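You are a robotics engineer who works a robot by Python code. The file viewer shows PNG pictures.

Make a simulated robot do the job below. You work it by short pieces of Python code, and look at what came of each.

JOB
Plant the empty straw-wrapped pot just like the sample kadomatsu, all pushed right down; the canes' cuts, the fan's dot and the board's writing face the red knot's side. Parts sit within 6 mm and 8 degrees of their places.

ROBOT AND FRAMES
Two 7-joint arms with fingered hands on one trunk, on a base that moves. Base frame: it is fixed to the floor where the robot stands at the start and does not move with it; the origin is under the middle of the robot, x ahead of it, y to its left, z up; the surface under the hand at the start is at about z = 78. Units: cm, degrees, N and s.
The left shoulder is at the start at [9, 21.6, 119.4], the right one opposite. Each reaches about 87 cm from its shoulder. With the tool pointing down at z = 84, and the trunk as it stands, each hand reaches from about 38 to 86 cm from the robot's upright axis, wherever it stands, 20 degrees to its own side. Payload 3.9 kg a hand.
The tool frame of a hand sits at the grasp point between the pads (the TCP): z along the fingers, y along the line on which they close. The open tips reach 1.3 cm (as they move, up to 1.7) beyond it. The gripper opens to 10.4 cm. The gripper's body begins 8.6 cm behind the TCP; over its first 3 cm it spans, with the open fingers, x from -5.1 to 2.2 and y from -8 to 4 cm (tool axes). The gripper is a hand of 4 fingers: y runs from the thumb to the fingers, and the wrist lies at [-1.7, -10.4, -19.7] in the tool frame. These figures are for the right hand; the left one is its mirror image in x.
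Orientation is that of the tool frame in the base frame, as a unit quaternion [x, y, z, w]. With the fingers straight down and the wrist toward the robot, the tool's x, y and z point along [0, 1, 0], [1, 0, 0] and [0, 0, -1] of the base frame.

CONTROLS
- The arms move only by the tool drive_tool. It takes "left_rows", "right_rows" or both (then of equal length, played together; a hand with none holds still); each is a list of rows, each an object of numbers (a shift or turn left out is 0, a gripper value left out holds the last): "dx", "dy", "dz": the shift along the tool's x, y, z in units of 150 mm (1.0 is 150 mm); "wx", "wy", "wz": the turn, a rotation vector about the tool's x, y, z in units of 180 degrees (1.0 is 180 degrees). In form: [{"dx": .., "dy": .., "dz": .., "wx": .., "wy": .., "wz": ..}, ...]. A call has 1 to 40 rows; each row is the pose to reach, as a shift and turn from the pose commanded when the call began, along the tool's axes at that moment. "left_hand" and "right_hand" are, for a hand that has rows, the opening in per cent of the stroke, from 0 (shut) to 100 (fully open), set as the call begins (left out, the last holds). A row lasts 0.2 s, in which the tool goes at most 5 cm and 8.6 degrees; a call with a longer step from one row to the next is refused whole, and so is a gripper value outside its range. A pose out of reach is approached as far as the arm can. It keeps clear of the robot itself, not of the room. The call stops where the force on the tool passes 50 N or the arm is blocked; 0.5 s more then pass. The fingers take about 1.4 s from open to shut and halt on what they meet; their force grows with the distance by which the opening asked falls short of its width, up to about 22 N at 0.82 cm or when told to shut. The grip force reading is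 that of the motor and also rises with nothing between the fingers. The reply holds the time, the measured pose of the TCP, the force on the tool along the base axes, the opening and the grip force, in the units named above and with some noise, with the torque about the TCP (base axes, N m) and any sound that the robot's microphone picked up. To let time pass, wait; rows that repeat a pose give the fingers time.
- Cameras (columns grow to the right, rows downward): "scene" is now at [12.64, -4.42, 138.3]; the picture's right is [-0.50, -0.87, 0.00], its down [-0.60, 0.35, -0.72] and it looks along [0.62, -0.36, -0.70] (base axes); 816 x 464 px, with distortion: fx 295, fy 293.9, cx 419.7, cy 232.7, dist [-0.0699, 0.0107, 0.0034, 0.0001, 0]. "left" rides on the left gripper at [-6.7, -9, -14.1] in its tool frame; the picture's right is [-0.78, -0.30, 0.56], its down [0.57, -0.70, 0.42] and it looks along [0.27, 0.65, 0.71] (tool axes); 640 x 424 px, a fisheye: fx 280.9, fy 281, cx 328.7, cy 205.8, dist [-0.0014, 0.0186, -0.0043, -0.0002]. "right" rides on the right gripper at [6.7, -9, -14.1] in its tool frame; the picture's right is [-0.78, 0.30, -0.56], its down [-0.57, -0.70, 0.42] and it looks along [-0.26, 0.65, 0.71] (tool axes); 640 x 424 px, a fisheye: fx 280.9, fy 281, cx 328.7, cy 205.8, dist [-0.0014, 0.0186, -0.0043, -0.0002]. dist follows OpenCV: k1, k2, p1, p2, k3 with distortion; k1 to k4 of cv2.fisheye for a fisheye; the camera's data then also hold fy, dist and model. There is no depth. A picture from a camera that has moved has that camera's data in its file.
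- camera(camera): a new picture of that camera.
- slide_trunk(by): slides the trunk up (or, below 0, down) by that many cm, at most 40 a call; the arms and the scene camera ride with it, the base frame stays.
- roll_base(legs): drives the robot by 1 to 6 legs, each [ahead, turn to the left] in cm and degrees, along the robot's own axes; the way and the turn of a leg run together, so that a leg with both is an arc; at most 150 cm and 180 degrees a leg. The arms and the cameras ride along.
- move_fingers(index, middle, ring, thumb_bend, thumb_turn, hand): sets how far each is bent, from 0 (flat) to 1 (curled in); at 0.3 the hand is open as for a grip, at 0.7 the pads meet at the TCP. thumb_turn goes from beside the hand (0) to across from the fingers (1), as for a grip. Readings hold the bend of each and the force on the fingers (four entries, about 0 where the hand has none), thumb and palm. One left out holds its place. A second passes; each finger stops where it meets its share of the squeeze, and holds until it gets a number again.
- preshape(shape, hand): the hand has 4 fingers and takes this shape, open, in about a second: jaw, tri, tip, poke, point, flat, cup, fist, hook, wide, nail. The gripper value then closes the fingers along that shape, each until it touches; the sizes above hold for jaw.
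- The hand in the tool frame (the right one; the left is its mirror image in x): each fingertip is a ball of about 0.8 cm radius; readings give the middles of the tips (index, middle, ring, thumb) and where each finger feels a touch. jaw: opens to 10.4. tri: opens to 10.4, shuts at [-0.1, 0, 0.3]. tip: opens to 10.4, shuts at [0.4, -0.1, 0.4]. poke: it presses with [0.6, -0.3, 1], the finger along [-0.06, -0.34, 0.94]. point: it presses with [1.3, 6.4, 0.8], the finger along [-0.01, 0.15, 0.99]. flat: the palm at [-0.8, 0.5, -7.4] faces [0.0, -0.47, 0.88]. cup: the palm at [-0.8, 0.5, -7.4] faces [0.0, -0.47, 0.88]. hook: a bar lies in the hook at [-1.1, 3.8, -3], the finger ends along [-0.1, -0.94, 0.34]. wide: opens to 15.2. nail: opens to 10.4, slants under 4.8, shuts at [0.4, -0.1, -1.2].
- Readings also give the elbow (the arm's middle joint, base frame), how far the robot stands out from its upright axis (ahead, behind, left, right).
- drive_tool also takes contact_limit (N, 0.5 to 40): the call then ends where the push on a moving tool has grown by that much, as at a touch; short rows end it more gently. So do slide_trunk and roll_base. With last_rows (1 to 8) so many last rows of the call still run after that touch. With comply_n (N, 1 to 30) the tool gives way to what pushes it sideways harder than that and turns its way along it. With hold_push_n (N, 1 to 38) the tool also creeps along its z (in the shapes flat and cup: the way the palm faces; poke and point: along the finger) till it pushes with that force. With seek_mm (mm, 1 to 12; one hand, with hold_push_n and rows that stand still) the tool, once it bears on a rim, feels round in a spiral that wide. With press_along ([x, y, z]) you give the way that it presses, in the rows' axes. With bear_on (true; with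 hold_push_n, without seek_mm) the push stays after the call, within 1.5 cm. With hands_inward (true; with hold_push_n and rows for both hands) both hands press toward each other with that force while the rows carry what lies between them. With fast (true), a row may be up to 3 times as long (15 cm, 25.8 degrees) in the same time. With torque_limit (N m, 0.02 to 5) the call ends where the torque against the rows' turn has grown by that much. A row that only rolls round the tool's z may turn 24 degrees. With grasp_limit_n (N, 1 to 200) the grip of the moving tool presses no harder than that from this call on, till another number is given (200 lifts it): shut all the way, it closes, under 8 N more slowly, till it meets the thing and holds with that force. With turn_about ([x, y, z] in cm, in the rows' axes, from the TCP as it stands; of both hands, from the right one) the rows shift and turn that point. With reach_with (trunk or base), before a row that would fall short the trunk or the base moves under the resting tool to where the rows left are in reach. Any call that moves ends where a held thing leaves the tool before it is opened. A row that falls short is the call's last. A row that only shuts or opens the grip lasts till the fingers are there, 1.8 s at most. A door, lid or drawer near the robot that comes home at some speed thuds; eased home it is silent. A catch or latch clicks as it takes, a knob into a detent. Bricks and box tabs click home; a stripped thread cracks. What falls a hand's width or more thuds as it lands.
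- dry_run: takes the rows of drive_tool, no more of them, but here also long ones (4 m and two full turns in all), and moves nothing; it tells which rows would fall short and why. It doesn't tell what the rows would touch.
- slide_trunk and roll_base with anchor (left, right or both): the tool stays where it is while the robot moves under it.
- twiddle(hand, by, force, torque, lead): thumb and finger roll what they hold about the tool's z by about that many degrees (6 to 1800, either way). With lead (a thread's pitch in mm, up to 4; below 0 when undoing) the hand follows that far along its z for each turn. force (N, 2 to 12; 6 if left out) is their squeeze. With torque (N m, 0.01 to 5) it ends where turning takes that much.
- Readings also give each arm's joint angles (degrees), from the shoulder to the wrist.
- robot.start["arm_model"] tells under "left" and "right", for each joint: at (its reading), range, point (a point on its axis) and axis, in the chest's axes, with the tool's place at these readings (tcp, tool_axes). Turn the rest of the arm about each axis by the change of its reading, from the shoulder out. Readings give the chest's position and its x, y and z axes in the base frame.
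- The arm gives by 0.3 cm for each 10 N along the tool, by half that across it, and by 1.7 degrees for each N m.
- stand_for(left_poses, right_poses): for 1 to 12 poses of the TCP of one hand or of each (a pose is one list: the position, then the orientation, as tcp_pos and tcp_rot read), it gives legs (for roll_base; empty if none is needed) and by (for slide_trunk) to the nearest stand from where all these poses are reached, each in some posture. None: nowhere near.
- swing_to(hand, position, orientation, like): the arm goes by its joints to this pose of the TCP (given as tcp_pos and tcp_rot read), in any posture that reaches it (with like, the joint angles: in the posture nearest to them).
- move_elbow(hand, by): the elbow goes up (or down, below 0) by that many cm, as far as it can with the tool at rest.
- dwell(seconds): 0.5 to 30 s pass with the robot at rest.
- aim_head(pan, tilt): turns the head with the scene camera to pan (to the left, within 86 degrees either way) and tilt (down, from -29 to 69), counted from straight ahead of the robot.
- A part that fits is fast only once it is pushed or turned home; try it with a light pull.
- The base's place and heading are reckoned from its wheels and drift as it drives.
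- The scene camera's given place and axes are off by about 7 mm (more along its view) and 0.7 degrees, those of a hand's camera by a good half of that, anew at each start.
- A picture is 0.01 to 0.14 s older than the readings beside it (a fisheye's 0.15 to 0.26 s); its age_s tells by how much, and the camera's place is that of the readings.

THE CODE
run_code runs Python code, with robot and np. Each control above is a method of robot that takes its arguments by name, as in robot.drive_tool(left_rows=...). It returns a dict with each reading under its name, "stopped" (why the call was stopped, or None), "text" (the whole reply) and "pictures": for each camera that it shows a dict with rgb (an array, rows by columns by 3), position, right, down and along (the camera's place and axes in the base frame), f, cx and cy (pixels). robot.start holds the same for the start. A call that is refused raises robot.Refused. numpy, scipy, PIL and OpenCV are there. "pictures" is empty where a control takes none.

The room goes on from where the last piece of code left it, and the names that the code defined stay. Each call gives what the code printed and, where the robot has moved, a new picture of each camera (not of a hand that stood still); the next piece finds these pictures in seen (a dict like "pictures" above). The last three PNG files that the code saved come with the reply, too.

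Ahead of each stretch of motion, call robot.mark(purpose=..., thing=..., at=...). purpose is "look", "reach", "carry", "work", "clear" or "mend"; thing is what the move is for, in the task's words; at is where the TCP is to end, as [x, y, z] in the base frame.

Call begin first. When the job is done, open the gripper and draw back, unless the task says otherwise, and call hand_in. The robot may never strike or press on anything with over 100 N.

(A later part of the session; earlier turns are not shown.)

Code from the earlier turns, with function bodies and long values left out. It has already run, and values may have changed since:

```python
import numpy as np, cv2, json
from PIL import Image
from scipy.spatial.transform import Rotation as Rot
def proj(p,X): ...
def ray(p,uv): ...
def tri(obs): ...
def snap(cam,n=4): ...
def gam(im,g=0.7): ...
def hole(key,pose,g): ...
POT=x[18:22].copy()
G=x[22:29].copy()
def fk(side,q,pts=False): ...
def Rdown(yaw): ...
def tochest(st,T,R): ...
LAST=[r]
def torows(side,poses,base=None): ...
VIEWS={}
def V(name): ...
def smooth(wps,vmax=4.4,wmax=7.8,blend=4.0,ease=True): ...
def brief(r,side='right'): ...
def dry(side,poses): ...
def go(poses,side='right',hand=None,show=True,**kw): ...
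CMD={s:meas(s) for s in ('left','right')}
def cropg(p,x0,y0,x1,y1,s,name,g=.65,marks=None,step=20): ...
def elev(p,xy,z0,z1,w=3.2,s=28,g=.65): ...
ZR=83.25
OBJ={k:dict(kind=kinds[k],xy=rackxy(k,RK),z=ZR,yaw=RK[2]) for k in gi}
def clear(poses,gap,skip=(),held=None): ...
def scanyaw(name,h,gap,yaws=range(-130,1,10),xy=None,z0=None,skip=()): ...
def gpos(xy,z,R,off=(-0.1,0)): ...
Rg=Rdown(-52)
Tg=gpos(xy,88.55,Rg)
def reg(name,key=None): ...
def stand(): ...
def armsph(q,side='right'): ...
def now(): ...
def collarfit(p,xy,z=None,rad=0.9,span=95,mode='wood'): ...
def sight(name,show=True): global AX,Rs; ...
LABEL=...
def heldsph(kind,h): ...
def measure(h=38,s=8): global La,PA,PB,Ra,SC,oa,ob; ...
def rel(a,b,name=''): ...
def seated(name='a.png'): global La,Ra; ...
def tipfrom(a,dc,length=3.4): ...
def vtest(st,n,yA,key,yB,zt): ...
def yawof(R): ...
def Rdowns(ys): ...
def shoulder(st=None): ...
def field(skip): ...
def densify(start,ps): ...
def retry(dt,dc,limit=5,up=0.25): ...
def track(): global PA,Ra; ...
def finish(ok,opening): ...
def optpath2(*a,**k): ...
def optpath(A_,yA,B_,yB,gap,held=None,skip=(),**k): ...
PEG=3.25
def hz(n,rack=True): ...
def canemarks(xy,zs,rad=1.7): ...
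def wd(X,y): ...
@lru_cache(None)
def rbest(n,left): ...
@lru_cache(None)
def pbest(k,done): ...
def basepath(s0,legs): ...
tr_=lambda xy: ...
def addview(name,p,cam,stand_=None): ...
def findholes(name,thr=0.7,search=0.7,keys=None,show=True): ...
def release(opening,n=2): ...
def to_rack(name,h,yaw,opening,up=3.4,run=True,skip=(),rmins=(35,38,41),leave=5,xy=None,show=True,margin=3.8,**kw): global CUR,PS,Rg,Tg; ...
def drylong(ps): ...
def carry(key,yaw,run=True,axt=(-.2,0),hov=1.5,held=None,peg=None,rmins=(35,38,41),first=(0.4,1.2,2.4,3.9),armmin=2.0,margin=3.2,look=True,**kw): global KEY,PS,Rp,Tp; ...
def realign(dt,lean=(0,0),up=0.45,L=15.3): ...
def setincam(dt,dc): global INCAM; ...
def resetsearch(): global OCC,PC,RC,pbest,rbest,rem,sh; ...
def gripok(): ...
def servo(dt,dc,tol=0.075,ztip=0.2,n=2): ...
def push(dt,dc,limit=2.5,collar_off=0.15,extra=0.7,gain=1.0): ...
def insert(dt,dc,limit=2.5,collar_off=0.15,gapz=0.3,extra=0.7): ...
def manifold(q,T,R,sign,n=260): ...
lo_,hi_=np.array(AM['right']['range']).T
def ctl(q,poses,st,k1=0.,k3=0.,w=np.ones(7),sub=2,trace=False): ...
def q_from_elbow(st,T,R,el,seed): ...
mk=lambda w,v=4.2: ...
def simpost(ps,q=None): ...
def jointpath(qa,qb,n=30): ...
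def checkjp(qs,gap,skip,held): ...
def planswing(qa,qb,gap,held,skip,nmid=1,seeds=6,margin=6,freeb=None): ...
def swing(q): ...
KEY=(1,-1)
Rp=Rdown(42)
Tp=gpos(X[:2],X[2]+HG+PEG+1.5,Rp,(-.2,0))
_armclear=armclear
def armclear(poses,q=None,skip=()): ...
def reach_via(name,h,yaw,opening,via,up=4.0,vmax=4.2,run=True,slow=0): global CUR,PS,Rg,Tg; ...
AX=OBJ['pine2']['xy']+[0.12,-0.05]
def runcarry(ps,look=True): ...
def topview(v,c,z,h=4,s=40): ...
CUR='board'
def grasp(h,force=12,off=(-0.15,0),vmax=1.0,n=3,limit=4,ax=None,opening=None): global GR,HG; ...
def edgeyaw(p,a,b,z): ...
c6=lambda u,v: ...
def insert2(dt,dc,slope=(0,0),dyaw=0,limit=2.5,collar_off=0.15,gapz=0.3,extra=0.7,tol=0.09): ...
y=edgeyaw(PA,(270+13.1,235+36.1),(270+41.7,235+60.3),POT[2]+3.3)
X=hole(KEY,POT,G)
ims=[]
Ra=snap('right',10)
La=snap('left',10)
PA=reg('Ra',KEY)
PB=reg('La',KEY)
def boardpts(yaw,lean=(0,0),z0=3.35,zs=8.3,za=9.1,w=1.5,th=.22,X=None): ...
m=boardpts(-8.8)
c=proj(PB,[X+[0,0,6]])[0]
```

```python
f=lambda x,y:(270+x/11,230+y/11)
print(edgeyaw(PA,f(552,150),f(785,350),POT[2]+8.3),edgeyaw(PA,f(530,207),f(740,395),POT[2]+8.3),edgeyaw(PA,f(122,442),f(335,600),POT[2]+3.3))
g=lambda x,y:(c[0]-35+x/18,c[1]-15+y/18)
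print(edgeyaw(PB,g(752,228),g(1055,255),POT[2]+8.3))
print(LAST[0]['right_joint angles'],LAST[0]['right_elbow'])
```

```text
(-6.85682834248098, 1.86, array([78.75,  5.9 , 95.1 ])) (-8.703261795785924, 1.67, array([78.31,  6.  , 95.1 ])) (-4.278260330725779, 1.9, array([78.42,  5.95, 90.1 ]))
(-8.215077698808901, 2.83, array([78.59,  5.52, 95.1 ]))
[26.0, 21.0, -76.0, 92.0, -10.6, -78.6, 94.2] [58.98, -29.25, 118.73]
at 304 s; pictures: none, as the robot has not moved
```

```python
print(lo_,hi_,stand())
def selfmotion(q,T,R,steps=40,step=4,sign=1):
    q=np.array(q,float);out=[];prevn=None;st=stand();t,r_=tochest(st,T,R)
    for s in range(steps):
        for it in range(6):
            tt,rr,P,A_=fk('right',q,True);e=np.r_[t-tt,Rot.from_matrix(r_@rr.T).as_rotvec()*20];J=np.r_[np.cross(A_,tt-P).T,A_.T*20]
            q=q+np.degrees(J.T@np.linalg.solve(J@J.T+0.05*np.eye(6),e))
        if (q<lo_).any() or (q>hi_).any(): break
        out.append(q.copy());n=np.linalg.svd(J)[2][-1]
        if prevn is None: n=n*sign*np.sign(n[2])
        elif n@prevn<0: n=-n
        prevn=n;q=q+n*step
    return out
T,R=now();q0=LAST[0]['right_joint angles']
SM=selfmotion(q0,T,R,30,8,1)
for q in SM[::2]:
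    tr=ctl(q,PS+[(Tg,Rg)],stand(),0,0,sub=1,trace=True);Qs=np.array([t[0] for t in tr])
    print(q.round().astype(int),armsph(q)[1].round(),'->',Qs[-1].round().astype(int),'q2max',Qs[:,1].max().round(),'err',round(max(t[1] for t in tr),2))
qe=ctl(q0,PS+[(Tg,Rg)],stand(),0,0,sub=1)
print('at fan')
for sg in (1,-1):
    for q in selfmotion(qe,Tg,Rg,60,8,sg)[::3]: print(sg,q.round().astype(int),armsph(q)[1].round())
```

```text
[ -66.  -23. -147.    2. -164. -115. -172.] [170. 147. 147. 144. 164. 115. 172.] (33.13, -4.18, np.float64(9.781628265562976), 26.30000000000001)
[ 26  21 -76  92 -11 -78  94] [ 59. -29. 119.] -> [  84  141 -146   77   52   59   27] q2max 146.0 err 43.25
[ 18  17 -68  90 -18 -77  87] [ 55. -28. 117.] -> [-43  37  60  45  99 -64 -86] q2max 74.0 err 5.94
[ 11  11 -61  89 -25 -74  79] [ 51. -27. 116.] -> [-43  37  60  45  99 -64 -86] q2max 52.0 err 2.43
[  4   5 -54  87 -32 -70  72] [ 48. -24. 115.] -> [-41  36  63  46  94 -66 -85] q2max 36.0 err 0.02
[ -2  -2 -47  85 -39 -66  65] [ 44. -22. 115.] -> [-37  35  71  46  85 -70 -85] q2max 35.0 err 0.02
[ -8 -10 -40  84 -46 -61  58] [ 41. -18. 115.] -> [-33  34  79  45  77 -73 -86] q2max 34.0 err 0.02
[-13 -18 -34  83 -53 -55  52] [ 39. -15. 117.] -> [-30  34  85  45  70 -76 -87] q2max 34.0 err 0.48
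at fan
at 304 s; pictures: none, as the robot has not moved
```

```python
for q in SM[0:9:2]: print(armsph(q)[1].round(1),_armclear([(T,R)],q,())[0])
robot.mark(purpose='reach',thing='fan in the rack (elbow down first)',at=[float(v) for v in Tg])
r=robot.move_elbow(hand='right',by=-3.5);LAST[0]=r;print(brief(r),r['right_joint angles'],r['right_elbow'])
print(to_rack('fan',10,-12,30,leave=7,up=3.5,run=False))
```

```text
[ 59.  -29.1 118.9] (4.1, 'scL', 0, [62.0, 1.0, 110.0])
[ 55.2 -28.1 116.9] (3.6, 'scL', 0, [62.0, 0.0, 110.0])
[ 51.4 -26.5 115.5] (2.9, 'scL', 0, [60.0, -3.0, 111.0])
[ 47.8 -24.3 114.8] (1.9, 'scL', 0, [58.0, -4.0, 111.0])
[ 44.3 -21.5 114.7] (0.8, 'scL', 0, [57.0, -3.0, 111.0])
t=304.5 stop=None pos=[78.71, 5.59, 93.93] F=[0.4, 0.0, 0.1] M=[-0.04, -0.02, 0.0] gap=2.59 ff=[0.1, 0.0, 0.1, 0.0, 0.0, 0.1] [11.8, 11.7, -61.3, 89.1, -23.6, -74.6, 79.3] [52.05, -26.78, 115.59]
   posture q2max 53 q6max -46 end [-43, 38, 60, 45, 99, -64, -86]
[[79.0, 6.0, 107.0, 0.0], [87.0, -24.0, 111.0, 14.0], [78.0, -45.0, 109.0, 11.0], [53.0, -62.0, 110.0, -1.0], [36.0, -78.0, 101.0, -12.0]]
34 rows; every row is in reach | leave (2.03, 'sasa2') | way (3.17, 'caneM', 60) | grip (1.6, 'berry2') | arm (3.3, 'scL', 0)
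False
at 305 s; pictures: scene
```

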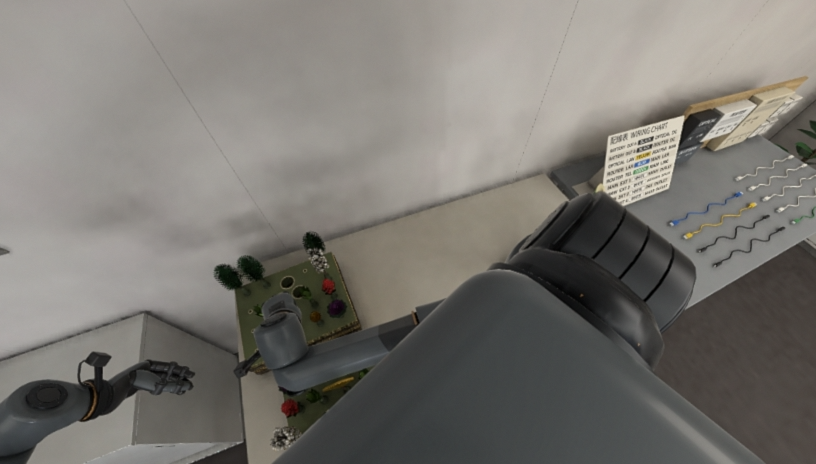

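```python
for k1,k3 in ((0,0),(0.03,0)):
    tr=ctl(LAST[0]['right_joint angles'],PS+[(Tg,Rg)],stand(),k1,k3,sub=1,trace=True)
    for i,(q,e) in enumerate(tr):
        if i%3==0 or e>.3: print(k1,i,(PS+[(Tg,Rg)])[i][0].round(),q.round().astype(int),round(e,2),armsph(q)[1].round())
print(robot.dry_run(right_rows=torows('right',PS+[(Tg,Rg)]))['text'])
```

```text
0 0 [79.  6. 94.] [ 12  12 -61  90 -23 -75  79] 0.0 [ 52. -27. 116.]
0 3 [ 79.   6. 100.] [ 12  12 -59  99 -22 -83  74] 0.0 [ 52. -27. 116.]
0 6 [ 80.   0. 107.] [ 11  19 -51 116 -15 -89  62] 0.0 [ 52. -30. 116.]
0 9 [ 84. -12. 109.] [  3  35 -35 127   2 -81  49] 0.0 [ 50. -39. 119.]
0 12 [ 86. -23. 111.] [ -6  48 -14 129  25 -70  34] 0.0 [ 47. -46. 124.]
0 15 [ 82. -35. 110.] [-27  53   6 131  39 -59  22] 0.0 [ 39. -49. 128.]
0 18 [ 76. -46. 110.] [-46  52  24 129  55 -50   5] 0.0 [ 31. -49. 132.]
0 21 [ 66. -53. 110.] [-64  42  38 131  69 -46 -11] 0.0 [ 23. -45. 136.]
0 22 [ 63. -55. 110.] [-65  37  42 130  74 -47 -18] 2.2 [ 22. -44. 136.]
0 23 [ 60. -57. 110.] [-65  31  46 128  79 -50 -25] 3.03 [ 20. -41. 135.]
0 24 [ 56. -60. 110.] [-65  26  50 125  83 -54 -32] 2.57 [ 19. -40. 134.]
0 25 [ 53. -62. 110.] [-65  23  54 121  86 -57 -38] 1.57 [ 19. -38. 133.]
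0 27 [ 47. -67. 107.] [-64  23  56 108  91 -59 -49] 0.0 [ 19. -38. 133.]
0 30 [ 39. -75. 102.] [-57  29  60  79  98 -63 -66] 0.0 [ 22. -41. 131.]
0 33 [ 36. -78.  97.] [-48  35  60  56  99 -65 -79] 0.0 [ 26. -44. 129.]
0.03 0 [79.  6. 94.] [ 12  12 -61  90 -24 -75  79] 0.0 [ 52. -27. 116.]
0.03 3 [ 79.   6. 100.] [ 12  12 -59  99 -22 -83  73] 0.0 [ 52. -27. 116.]
0.03 6 [ 80.   0. 107.] [ 10  18 -51 116 -16 -89  61] 0.0 [ 52. -30. 116.]
0.03 9 [ 84. -12. 109.] [  3  34 -34 127   2 -81  48] 0.0 [ 50. -39. 119.]
0.03 12 [ 86. -23. 111.] [ -6  48 -14 129  25 -70  33] 0.0 [ 47. -46. 123.]
0.03 15 [ 82. -35. 110.] [-27  53   6 131  39 -59  22] 0.0 [ 39. -49. 128.]
0.03 18 [ 76. -46. 110.] [-46  52  24 129  55 -50   5] 0.0 [ 31. -49. 132.]
0.03 21 [ 66. -53. 110.] [-64  41  38 131  69 -46 -11] 0.0 [ 23. -45. 136.]
0.03 22 [ 63. -55. 110.] [-65  37  42 130  74 -47 -18] 1.97 [ 21. -44. 135.]
0.03 23 [ 60. -57. 110.] [-65  31  46 128  79 -50 -25] 2.86 [ 20. -41. 135.]
0.03 24 [ 56. -60. 110.] [-65  26  50 125  83 -54 -32] 2.44 [ 19. -40. 134.]
0.03 25 [ 53. -62. 110.] [-65  23  54 121  86 -57 -38] 1.45 [ 19. -38. 133.]
0.03 27 [ 47. -67. 107.] [-64  23  57 108  91 -59 -49] 0.0 [ 19. -38. 133.]
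0.03 30 [ 39. -75. 102.] [-57  28  61  79  97 -64 -66] 0.0 [ 22. -41. 131.]
0.03 33 [ 36. -78.  97.] [-48  34  62  57  97 -65 -79] 0.0 [ 26. -44. 129.]
every row is in reach
right fingertips at the last pose, as now bent (base frame): [[38.2, -77.1, 92.6], [37.8, -79.0, 92.6], [34.7, -80.3, 98.4], [34.0, -77.1, 92.7]]
at 305 s; pictures: scene
```

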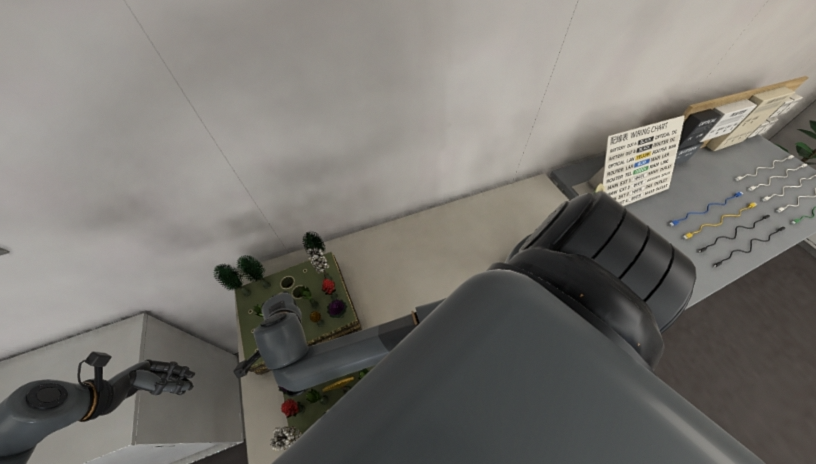

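```python
best=None
for rm in (40,43):
    to_rack('fan',10,-12,30,leave=7,up=3.5,run=False,rmins=(rm,))
    tr=ctl(LAST[0]['right_joint angles'],PS+[(Tg,Rg)],stand(),0,0,sub=1,trace=True);Qs=np.array([t[0] for t in tr]);print(rm,'q1min',Qs[:,0].min().round(),'err',round(max(t[1] for t in tr),2))
    if best is None and Qs[:,0].min()>-63: best=rm
print(best)
if best: print(to_rack('fan',10,-12,30,leave=7,up=3.5,run=True,rmins=(best,)));print(LAST[0]['right_joint angles'])
```

```text
posture q2max 59 q6max -58 end [-43, 38, 59, 45, 100, -64, -86]
[[79.0, 6.0, 104.0, 0.0], [93.0, -15.0, 113.0, 27.0], [82.0, -44.0, 110.0, 34.0], [53.0, -64.0, 110.0, 10.0], [36.0, -78.0, 101.0, -12.0]]
35 rows; every row is in reach | leave (2.03, 'sasa2') | way (2.79, 'plumW', 10) | grip (1.6, 'berry2') | arm (3.3, 'scL', 0)
40 q1min -65.0 err 0.02
   posture q2max 64 q6max -57 end [-44, 38, 58, 45, 101, -63, -86]
[[79.0, 6.0, 101.0, 0.0], [96.0, -9.0, 113.0, 27.0], [85.0, -44.0, 109.0, 43.0], [53.0, -64.0, 110.0, 23.0], [36.0, -78.0, 101.0, -12.0]]
36 rows; every row is in reach | leave (2.03, 'sasa2') | way (2.9, 'caneM', 67) | grip (1.6, 'berry2') | arm (3.3, 'scL', 0)
43 q1min -64.0 err 0.02
None
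at 305 s; pictures: scene
```

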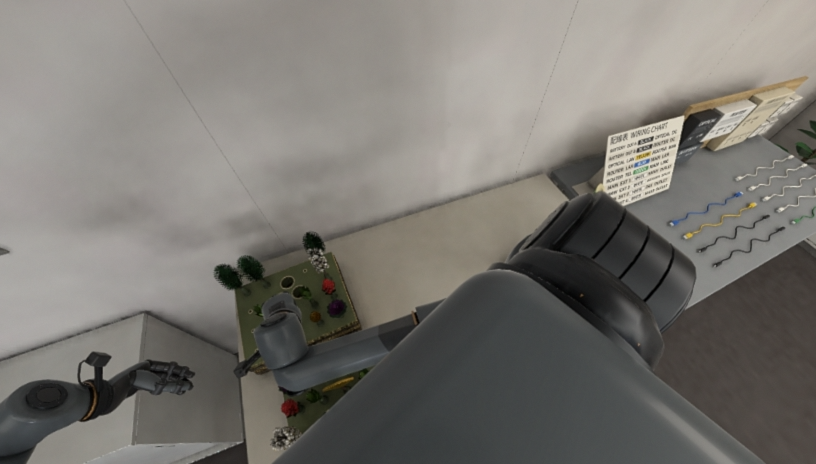

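```python
print(to_rack('fan',10,-12,30,leave=7,up=3.5,run=True,rmins=(39.5,)));print(LAST[0]['right_joint angles'],LAST[0]['right_elbow'])
addview('RsFan',Rs,'right',1)
cropg(Rs,230,170,400,330,5,'b.png')
```

```text
posture q2max 60 q6max -56 end [-43, 38, 59, 45, 100, -64, -86]
[[79.0, 6.0, 103.0, 0.0], [92.0, -15.0, 113.0, 32.0], [81.0, -44.0, 110.0, 34.0], [53.0, -63.0, 110.0, 11.0], [36.0, -78.0, 101.0, -12.0]]
35 rows; every row is in reach | leave (2.03, 'sasa2') | way (2.8, 'plumW', 10) | grip (1.6, 'berry2') | arm (3.3, 'scL', 0)
t=312.0 stop=None pos=[35.79, -77.63, 96.58] F=[-0.1, 0.3, -0.2] M=[0.0, -0.03, -0.02] gap=3.08 ff=[0.1, 0.0, 0.0, 0.0, 0.1, 0.1]
collar [ 35.99 -77.7 ] vs model [-0.12 -0.1 ] fit 0.009 cam tcp [ 35.93 -77.51  96.42]
True
[-41.4, 31.7, 71.7, 55.6, 86.1, -71.4, -79.4] [28.05, -43.61, 126.7]
at 312 s; pictures: scene, right, a.png, b.png
```

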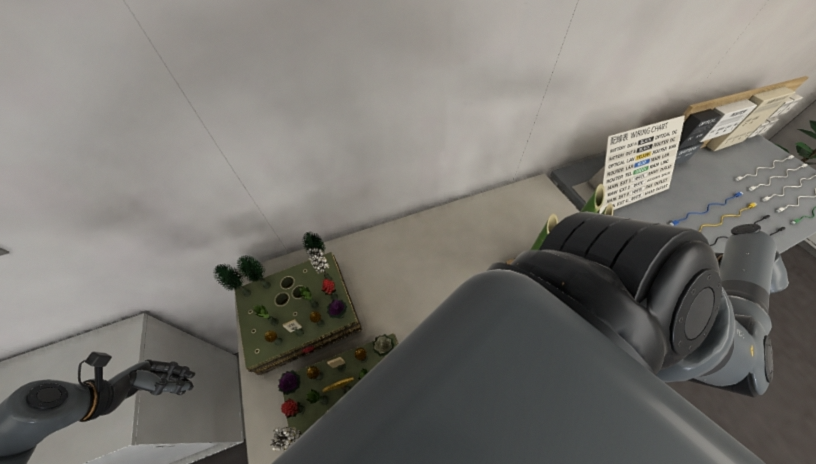

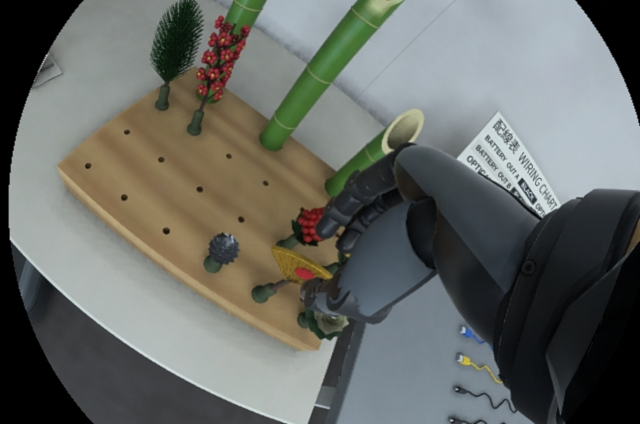

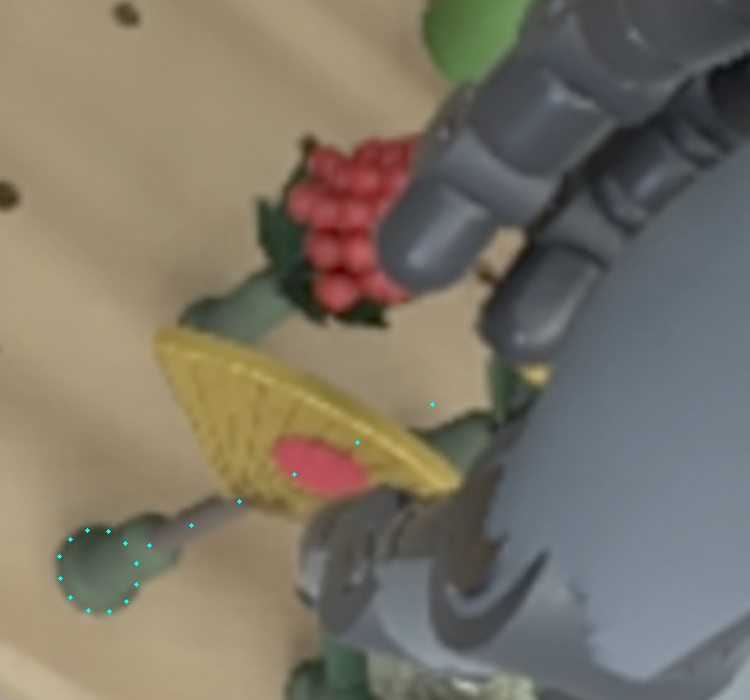

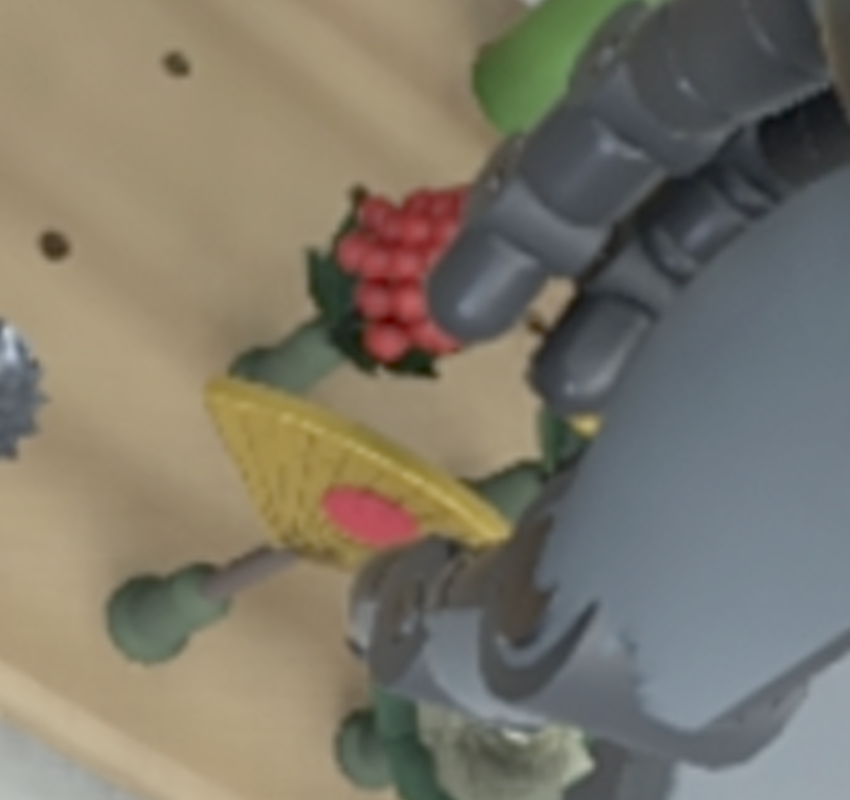

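```python
def plane(p,xy,yaw,z0,z1,w=4.5,s=50,off=0,g=.65):
    a=np.radians(yaw);ex=np.array([np.cos(a),np.sin(a)]);e=-np.array([-np.sin(a),np.cos(a)]);xy=np.array(xy[:2])+off*ex
    u=np.arange(-w,w,1/s);z=np.arange(z1,z0,-1/s);Z,A_=np.meshgrid(z,u,indexing='ij')
    uv=proj(p,np.c_[xy[0]+A_.ravel()*e[0],xy[1]+A_.ravel()*e[1],Z.ravel()]).astype(np.float32)
    im=cv2.remap(gam(p['rgb'],g),uv[:,0].reshape(Z.shape),uv[:,1].reshape(Z.shape),cv2.INTER_CUBIC)
    for k in range(int(np.ceil(z0)),int(z1)+1):
        v=int((z1-k)*s);cv2.line(im,(0,v),(6,v),(255,255,0),1);cv2.putText(im,str(k),(8,v+4),0,.35,(255,255,0),1)
    for k in range(-int(w),int(w)+1): cv2.line(im,(int((k+w)*s),0),(int((k+w)*s),10 if k else 25),(255,255,0),1)
    return im
p=V('RsFan')
Image.fromarray(np.hstack([plane(p,AX,-12.2,ZR+2,ZR+13,off=-.2),plane(V('RsP3'),AX,-12.2,ZR+2,ZR+13,off=.2)])).save('a.png')
Rg=Rdown(-5)
print(dry('right',[(gpos(AX,ZR+9.7,Rg),Rg)]),clear([(gpos(AX,ZR+9.7+z,Rg),Rg) for z in (0,1,2,3)],3.1,('fan',)))
```

```text
every row is in reach (1.38, 'berry2', 0, [-1.1, 4.0, -1.6])
at 312 s; pictures: scene, a.png
```

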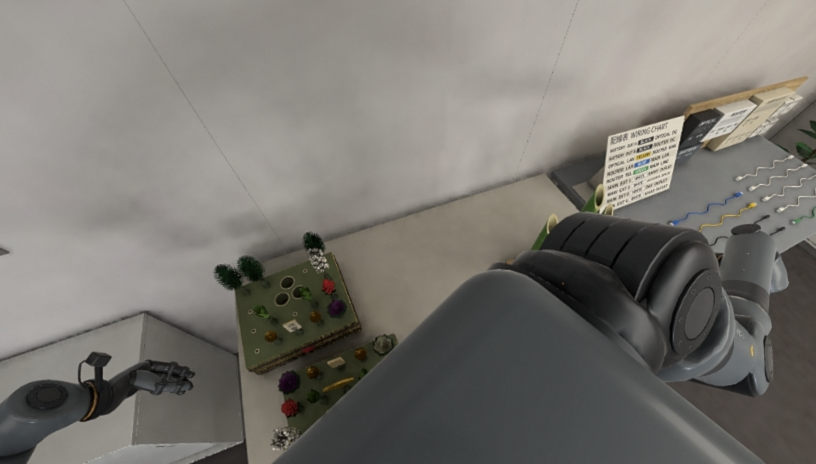

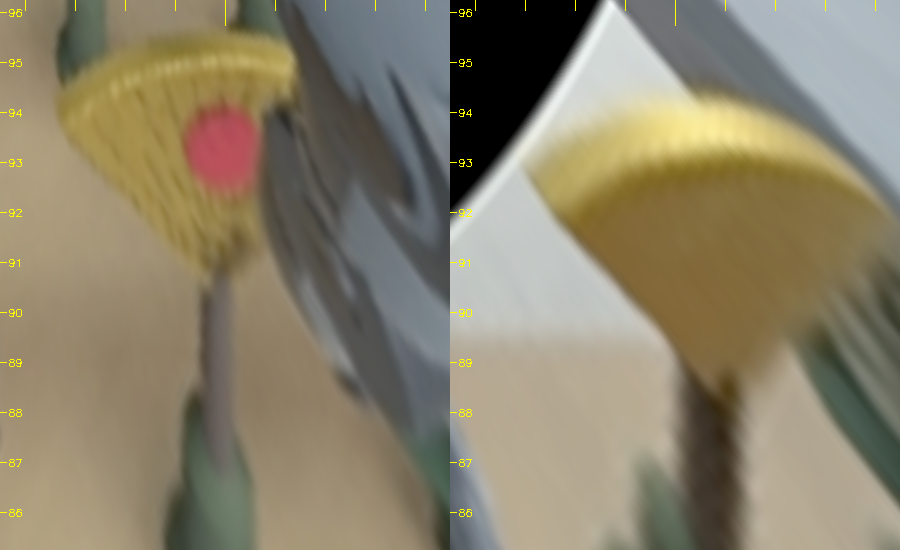

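```python
Rg=Rdown(-5)
robot.mark(purpose='reach',thing='fan in the rack',at=[float(v) for v in gpos(AX,ZR+10,Rg)])
ok=grasp(10.0,force=8,ax=(AX+OBJ['fan']['xy'])/2,n=5,limit=3,opening=22);print(ok,gripok())
HG=LAST[0]['right_tcp_pos'][2]-ZR;print(HG,yawof(now()[1]))
Rh=snap('right',6);addview('RhFan',Rh,'right',1);cropg(Rh,240,200,370,320,7,'b.png')
p=V('RhFan');c,e=collarfit(p,AX);print(c,e)
Image.fromarray(np.hstack([plane(p,c,yy,ZR+2,ZR+13,off=-.2) for yy in (-12.2,)])).save('a.png')
```

```text
t=313.9 stop=None pos=[35.98, -77.6, 93.32] F=[-0.2, -0.4, -0.4] M=[-0.01, -0.02, -0.02] gap=2.38 ff=[0.0, 0.0, 0.0, 0.0, 0.0, 0.0]
t=316.2 stop=None pos=[35.97, -77.59, 93.33] F=[-0.1, 0.9, -0.1] M=[0.01, -0.02, -0.01] gap=0.18 ff=[4.1, 3.2, 0.0, 0.0, 7.0, 0.0] mean [0.08, 0.04, 0.05]
tips [[0.68, 0.6, 0.38], [-1.17, 0.62, 0.27], [-2.98, -0.53, -6.23], [-0.01, -1.01, 0.2]] touch [[0.8, 0.13, 0.37], [-1.13, 0.04, 0.36], None, [0.08, -0.32, 0.19]]
True True
10.079999999999998 -5.319647076301377
[ 36.14 -77.77] 0.010037214148843728
at 316 s; pictures: scene, right, b.png, a.png
```

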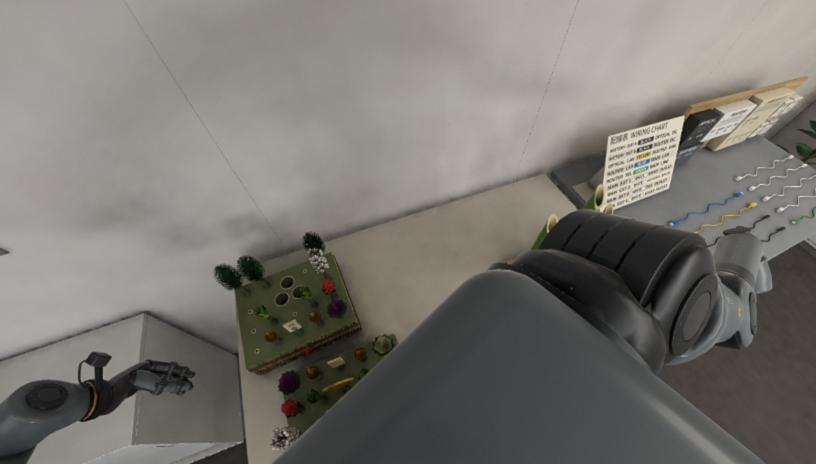

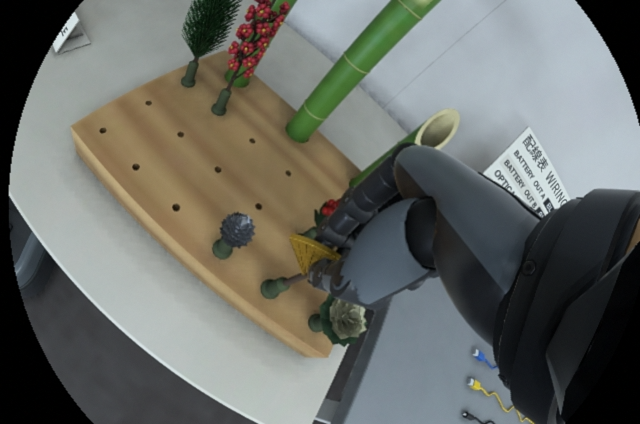

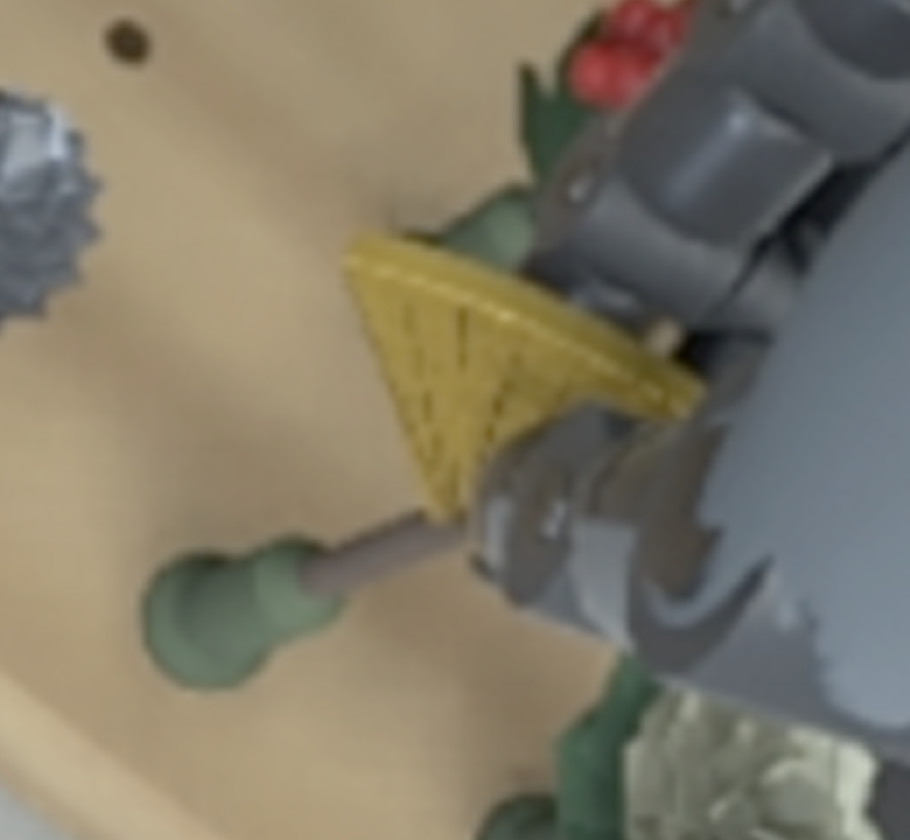

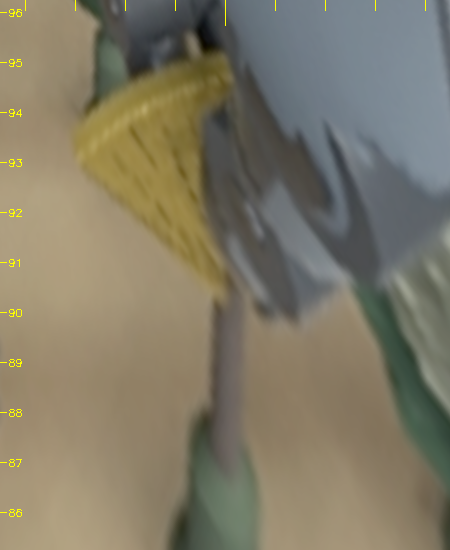

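```python
def onplane(p,uv,xy,yaw,off=0):
    a=np.radians(yaw);n=np.array([np.cos(a),np.sin(a),0]);r=ray(p,uv);t=(off+(np.r_[xy[:2],0]-p['position'])@n)/(r@n);return p['position']+r*t[:,None]
c0=onplane(V('RsFan'),[(271.6,249)],AX,-12.2,-.2)[0];r0=np.linalg.norm(c0[:2]-AX);print(c0-np.r_[AX,ZR],r0)
for yy in (-14,-10,-6,-2):
    c1=onplane(p,[(289.3,237.4)],c,yy,-.2)[0];print(yy,round(np.linalg.norm(c1[:2]-c),2),round(c1[2]-ZR,2))
held=heldsph('fan',HG);held=held[held[:,3]<1.0]
held=np.r_[held,[[-.2+x,0,HG-z,.4] for z in (8,9,10,11) for x in np.linspace(-1,1,7)*min(z-7,3.2)]]
print(carry((1,0),-7,run=False,axt=(-.2,-.2),hov=1.6,held=held))
```

```text
[ 0.48  3.18 10.48] 3.219738415781442
-14 2.91 9.64
-10 2.98 9.96
-6 3.07 10.29
-2 3.17 10.63
   posture q2max 97 q6max -59 end [43, 26, -82, 92, 9, -80, 105]
[[36.0, -78.0, 104.0, -5.0], [55.0, -61.0, 120.0, 8.0], [78.0, -46.0, 128.0, 21.0], [89.0, -24.0, 129.0, 18.0], [84.0, 5.0, 116.0, -7.0]]
39 rows; every row is in reach | way (2.56, 'white', 0, [-0.2, 0.0, 10.1]) | seat (2.88, 'board') | arm (-9, 'HIGH ELBOW', 0)
False
at 316 s; pictures: scene
```

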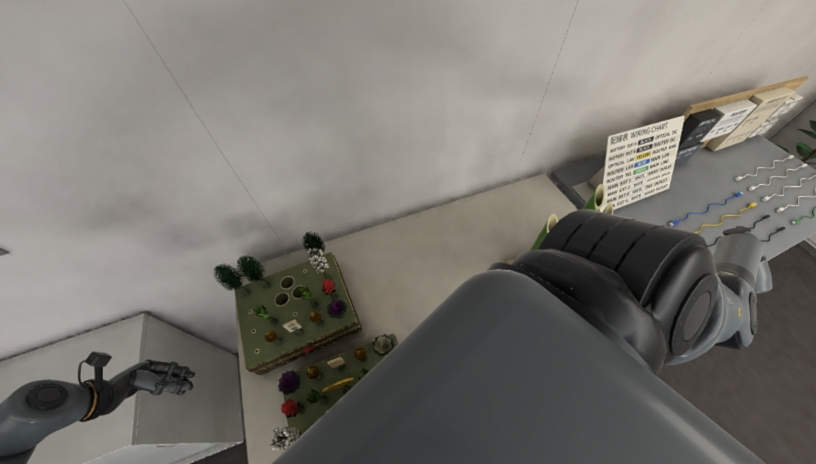

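```python
def carry_via(key,yaw,via,run=True,axt=(-.2,0),hov=1.5,held=None,peg=None,first=(0.4,1.2,2.4,3.9),armmin=2.0,look=True,cmin=0.9):
    global Tp,Rp,KEY,PS
    name=CUR;peg=PEG if peg is None else peg
    KEY=key;X=hole(key,POT,G);Rp=Rdown(yaw);Tp=gpos(X[:2],X[2]+HG+peg+hov,Rp,axt);T,R=now();CMD['right']=(T,R)
    held=heldsph(OBJ[name]['kind'],HG) if held is None else held;gap=LAST[0]['right_finger_gap']+.3
    f=[(T+[0,0,z],R) for z in first];W=[(np.r_[T[:2],via[0]],R)]+[(np.array(a[:3],float),Rdown(a[3])) for a in via[1:-1]]+[(np.r_[Tp[:2],via[-1]],Rp),(Tp,Rp)]
    for v in (4.2,4.85):
        ps=f+smooth([f[-1]]+W,v,8.2,3.5);parts=[ps]
        if len(ps)<=40: break
    if len(ps)>40:
        p1=f+smooth([f[-1],W[0]],4.2);p2=smooth([p1[-1]]+W[1:],4.6,8.2,3.5);ps=p1+p2;parts=[p1,p2]
    down=[(Tp-[0,0,z],Rp) for z in np.linspace(0,peg+hov,5)]
    dn=densify((T,R),ps);c=clear(dn[12:],gap,(name,),held);mid=[q for q in dn if min(np.linalg.norm(q[0][:2]-T[:2]),np.linalg.norm(q[0][:2]-Tp[:2]))>2]
    cm=clear(mid,gap,(name,),held);c2=clear(down,gap+1,(name,));a=armclear(ps+down,skip=(name,))[0];d=drylong(ps+down[-1:])
    print([len(p_) for p_ in parts],'rows;',d,'| way',c,'mid',cm,'| seat',c2[:2],'| arm',a)
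    PS=parts
    if run and 'every row' in d and c[0]>0.3 and cm[0]>cmin and a[0]>armmin:
        robot.mark(purpose='carry',thing=LABEL[name]+' to its hole in the empty pot',at=[float(v) for v in Tp-[0,0,peg+hov]])
        for p_ in parts:
            r=go(p_)
            if r['stopped']: return False
        print('tips',r['right_fingertips'],'q',r['right_joint angles'])
        if look: measure()
        return True
    return False
for via in ([108,(43,-62,112,15),(55,-50,114,35),(75,-40,114,35),(82,-16,114,10),113],
            [108,(43,-63,111,20),(54,-51,112,45),(76,-42,112,45),(83,-16,114,15),113],
            [107,(44,-62,108,10),(53,-50,107,25),(76,-38,107,20),(81,-14,113,0),113]):
    carry_via((1,0),-10.5,via,run=False,axt=(-.2,-.2),hov=1.6,held=held)
```

```text
posture q2max 40 q6max -74 end [15, 4, -50, 84, -21, -80, 77]
[36] rows; every row is in reach | way (1.91, 'sasa2', 80, [-0.2, 0.0, 13.3]) mid (1.91, 'sasa2', 69, [-0.2, 0.0, 13.3]) | seat (2.89, 'board') | arm (7.7, 'scL', 40, [62.0, -7.0, 114.0])
   posture q2max 40 q6max -74 end [15, 4, -49, 83, -22, -79, 76]
[37] rows; every row is in reach | way (1.29, 'pine1', 31, [-0.2, 0.0, 13.3]) mid (1.29, 'pine1', 19, [-0.2, 0.0, 13.3]) | seat (2.89, 'board') | arm (7.5, 'scL', 41, [62.0, -7.0, 114.0])
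   posture q2max 40 q6max -71 end [4, -13, -34, 80, -40, -71, 62]
[36] rows; every row is in reach | way (1.52, 'pine1', 29, [-0.2, 0.0, 10.1]) mid (1.52, 'pine1', 19, [-0.2, 0.0, 10.1]) | seat (2.89, 'board') | arm (4.2, 'scL', 40, [58.0, -5.0, 115.0])
at 316 s; pictures: scene
```

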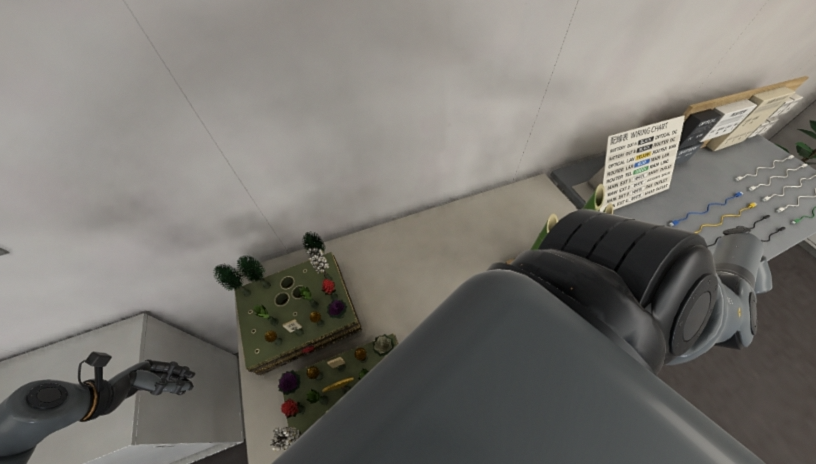

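```python
ok=carry_via((1,0),-10.5,[108,(43,-62,113.5,15),(55,-50,116,32),(75,-40,116,32),(82,-16,115.5,10),115],run=True,axt=(-.2,-.2),hov=1.6,held=held,cmin=2.0);print(ok)
if ok:
    X=hole(KEY,POT,G);Image.fromarray(np.hstack([elev(PB,X[:2],X[2]-1,X[2]+18,w=3,s=40),elev(PA,X[:2],X[2]-1,X[2]+18,w=4,s=40)])).save('b.png')
```

```text
posture q2max 40 q6max -74 end [20, 9, -55, 85, -16, -81, 82]
[37] rows; every row is in reach | way (2.56, 'white', 0, [-0.2, 0.0, 10.1]) mid (2.59, 'plumW', 65, [-0.2, 0.0, 10.1]) | seat (2.89, 'board') | arm (8.4, 'scL', 41, [63.0, -5.0, 114.0])
t=324.4 stop=None pos=[84.11, 4.96, 101.89] F=[0.7, -0.2, 0.8] M=[-0.06, 0.02, -0.02] gap=0.18 ff=[3.9, 2.9, 0.0, 0.1, 6.8, 0.0]
tips [[0.68, 0.6, 0.38], [-1.17, 0.62, 0.27], [-3.08, -0.45, -6.48], [-0.01, -1.01, 0.2]] q [23.2, 12.6, -56.8, 93.9, -10.6, -89.3, 81.8]
holes seen 4 7
True
at 324 s; pictures: scene, right, a.png, b.png
```

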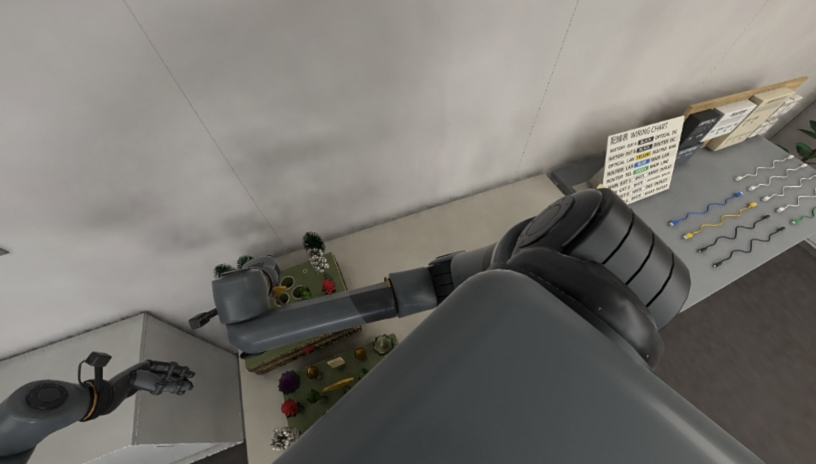

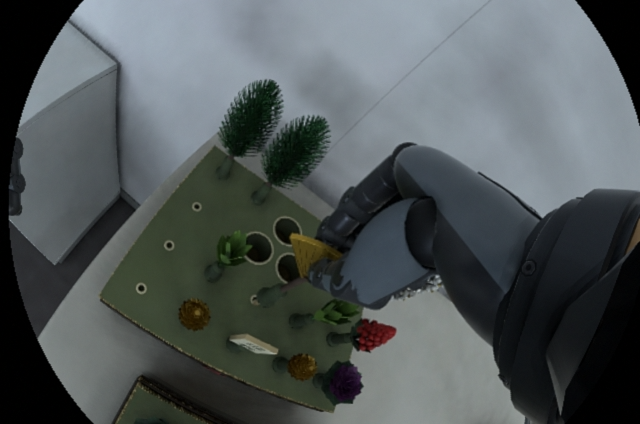

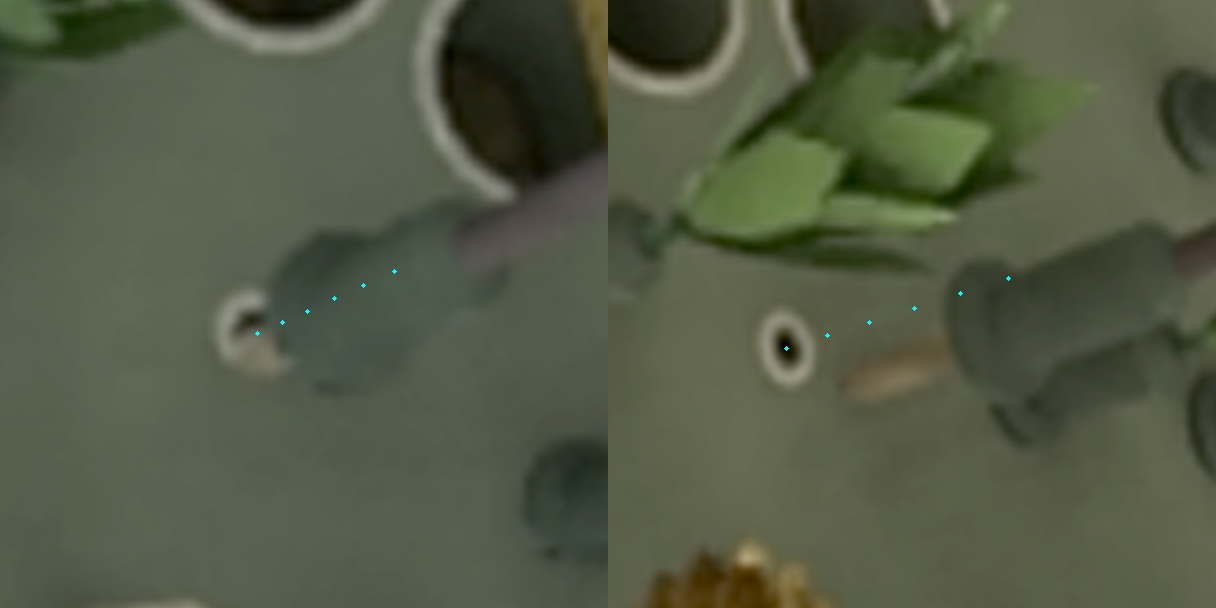

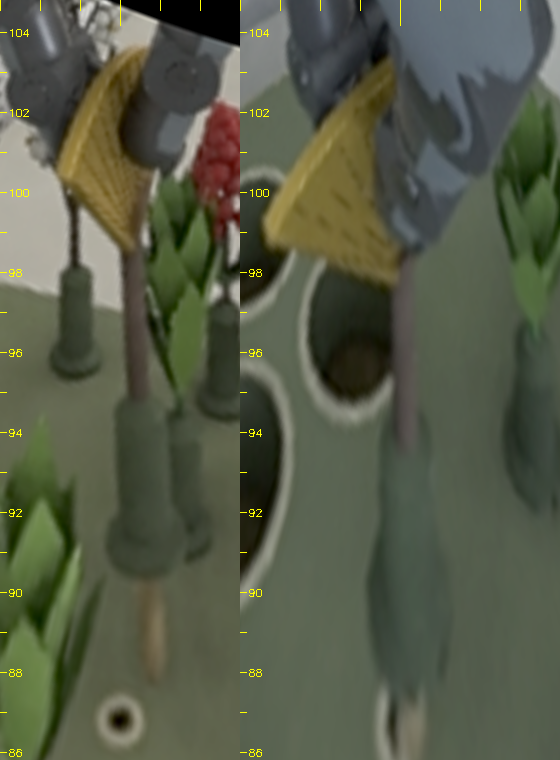

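```python
dt=rel((243,368),(842,392),'tip');dc=rel((338,313),(992,330),'collar');tipfrom((243,368),dc)
cropg(Ra,220,220,350,370,6,'b.png');c=proj(PB,[X+[0,0,13]])[0];print(c);cropg(La,c[0]-45,c[1]-35,c[0]+45,c[1]+35,10,'c.png')
```

```text
tip [-0.98  0.54  1.71] [0.01, 0.01]
collar [-0.74  0.54  5.01] [0.02, 0.02]
tip by right view [-0.96  0.52  1.61]
[594.74 152.76]
at 324 s; pictures: b.png, c.png
```

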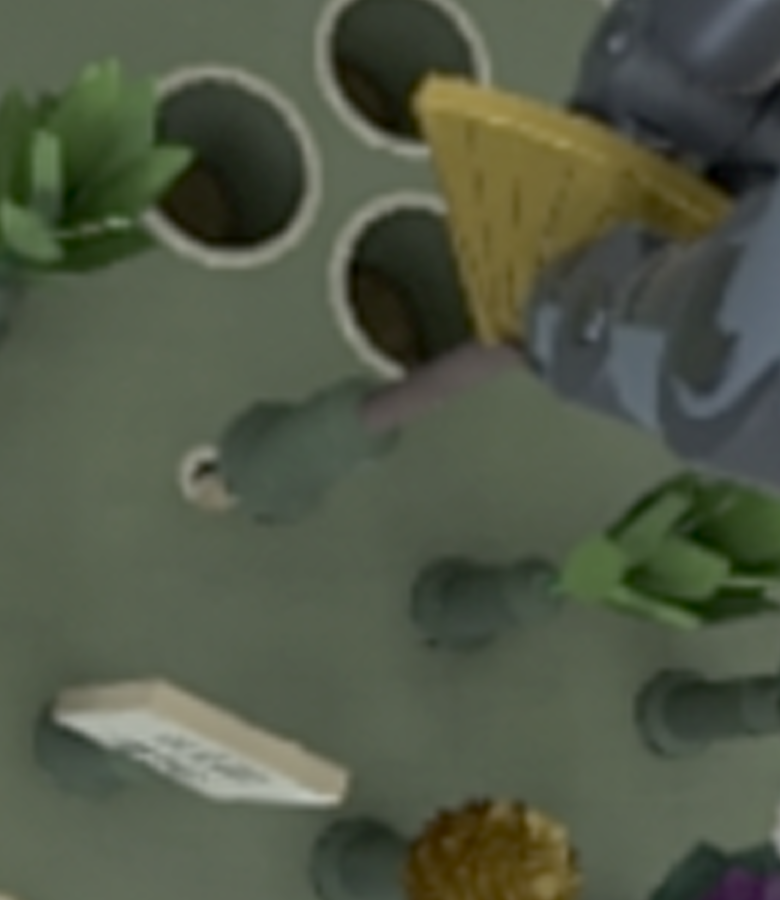

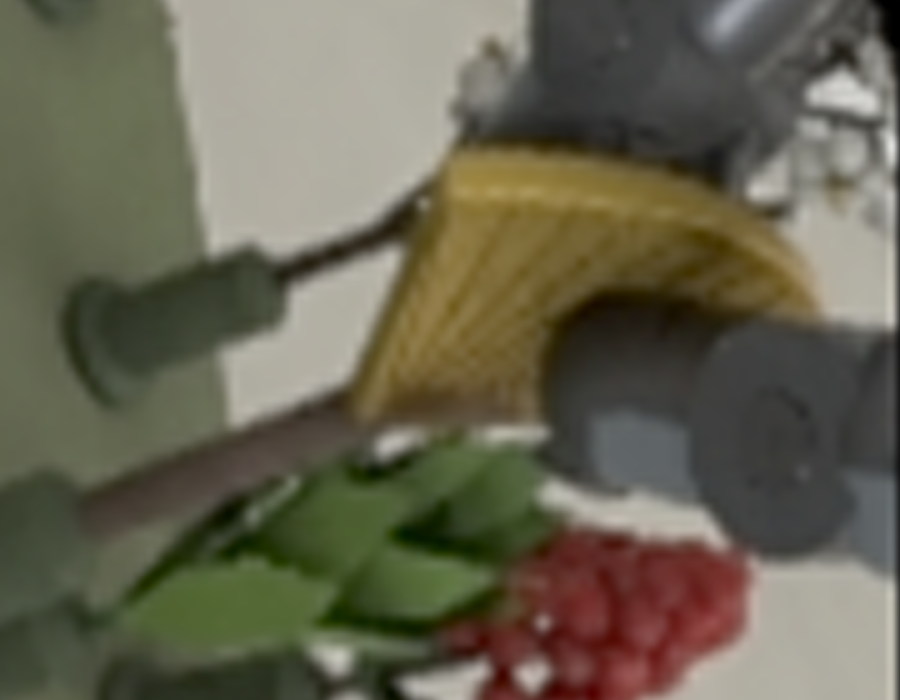

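```python
fr=lambda x,y:(220+x/6,220+y/6);fl=lambda x,y:(c[0]-45+x/10,c[1]-35+y/10)
hub,e1=tri([(PA,fr(490,345)),(PB,fl(362,420))]);cor,e2=tri([(PA,fr(418,108)),(PB,fl(445,198))]);st_,e3=tri([(PA,fr(365,415)),(PB,fl(85,520))])
print('hub',hub-X,e1,'corner',cor-X,e2,'stem',st_-X,e3)
sl=((st_-X)-dt);print('slope stem',sl/sl[2]);sl2=(hub+[.2,0,0]-X)-dt;print(sl2/sl2[2])
d=cor-hub;d[:2]-=sl2[:2]/sl2[2]*d[2];print('fan yaw',np.degrees(np.arctan2(-d[0],d[1])),d)
print('board',edgeyaw(PA,fr(140,712),fr(342,797),POT[2]+8.3),edgeyaw(PA,fr(55,720),fr(215,798),POT[2]+3.3),edgeyaw(PA,fr(160,680),fr(350,768),POT[2]+8.3))
a=np.linspace(0,2*np.pi,24,endpoint=False);ims=[]
for dep in (4,5,6):
    m=np.vstack([hole(k,POT,G)+np.c_[1.75*np.cos(a),1.75*np.sin(a),np.full(24,-dep)] for k in ('cL','cR','cB')])
    ims.append(cropg(Ra,235,210,310,290,6,None,g=.45,marks=proj(PA,m)))
Image.fromarray(np.hstack(ims)).save('b.png');addview('RaFan',Ra,'right',1);PAfan=PA
```

```text
hub [-0.45  0.55 12.18] [0.0, 0.0] corner [ 0.47  3.33 15.18] [0.02, 0.02] stem [-0.59  0.53  8.52] [0.03, 0.03]
slope stem [ 0.06 -0.    1.  ]
[0.07 0.   1.  ]
fan yaw -14.321908303294663 [0.71 2.78 3.01]
board (-5.779253336424806, 3.01, array([78.36,  5.48, 95.1 ])) (-8.350469791725594, 2.87, array([78.3 ,  5.43, 90.1 ])) (-7.452465935156804, 2.89, array([78.81,  5.4 , 95.1 ]))
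at 324 s; pictures: b.png
```

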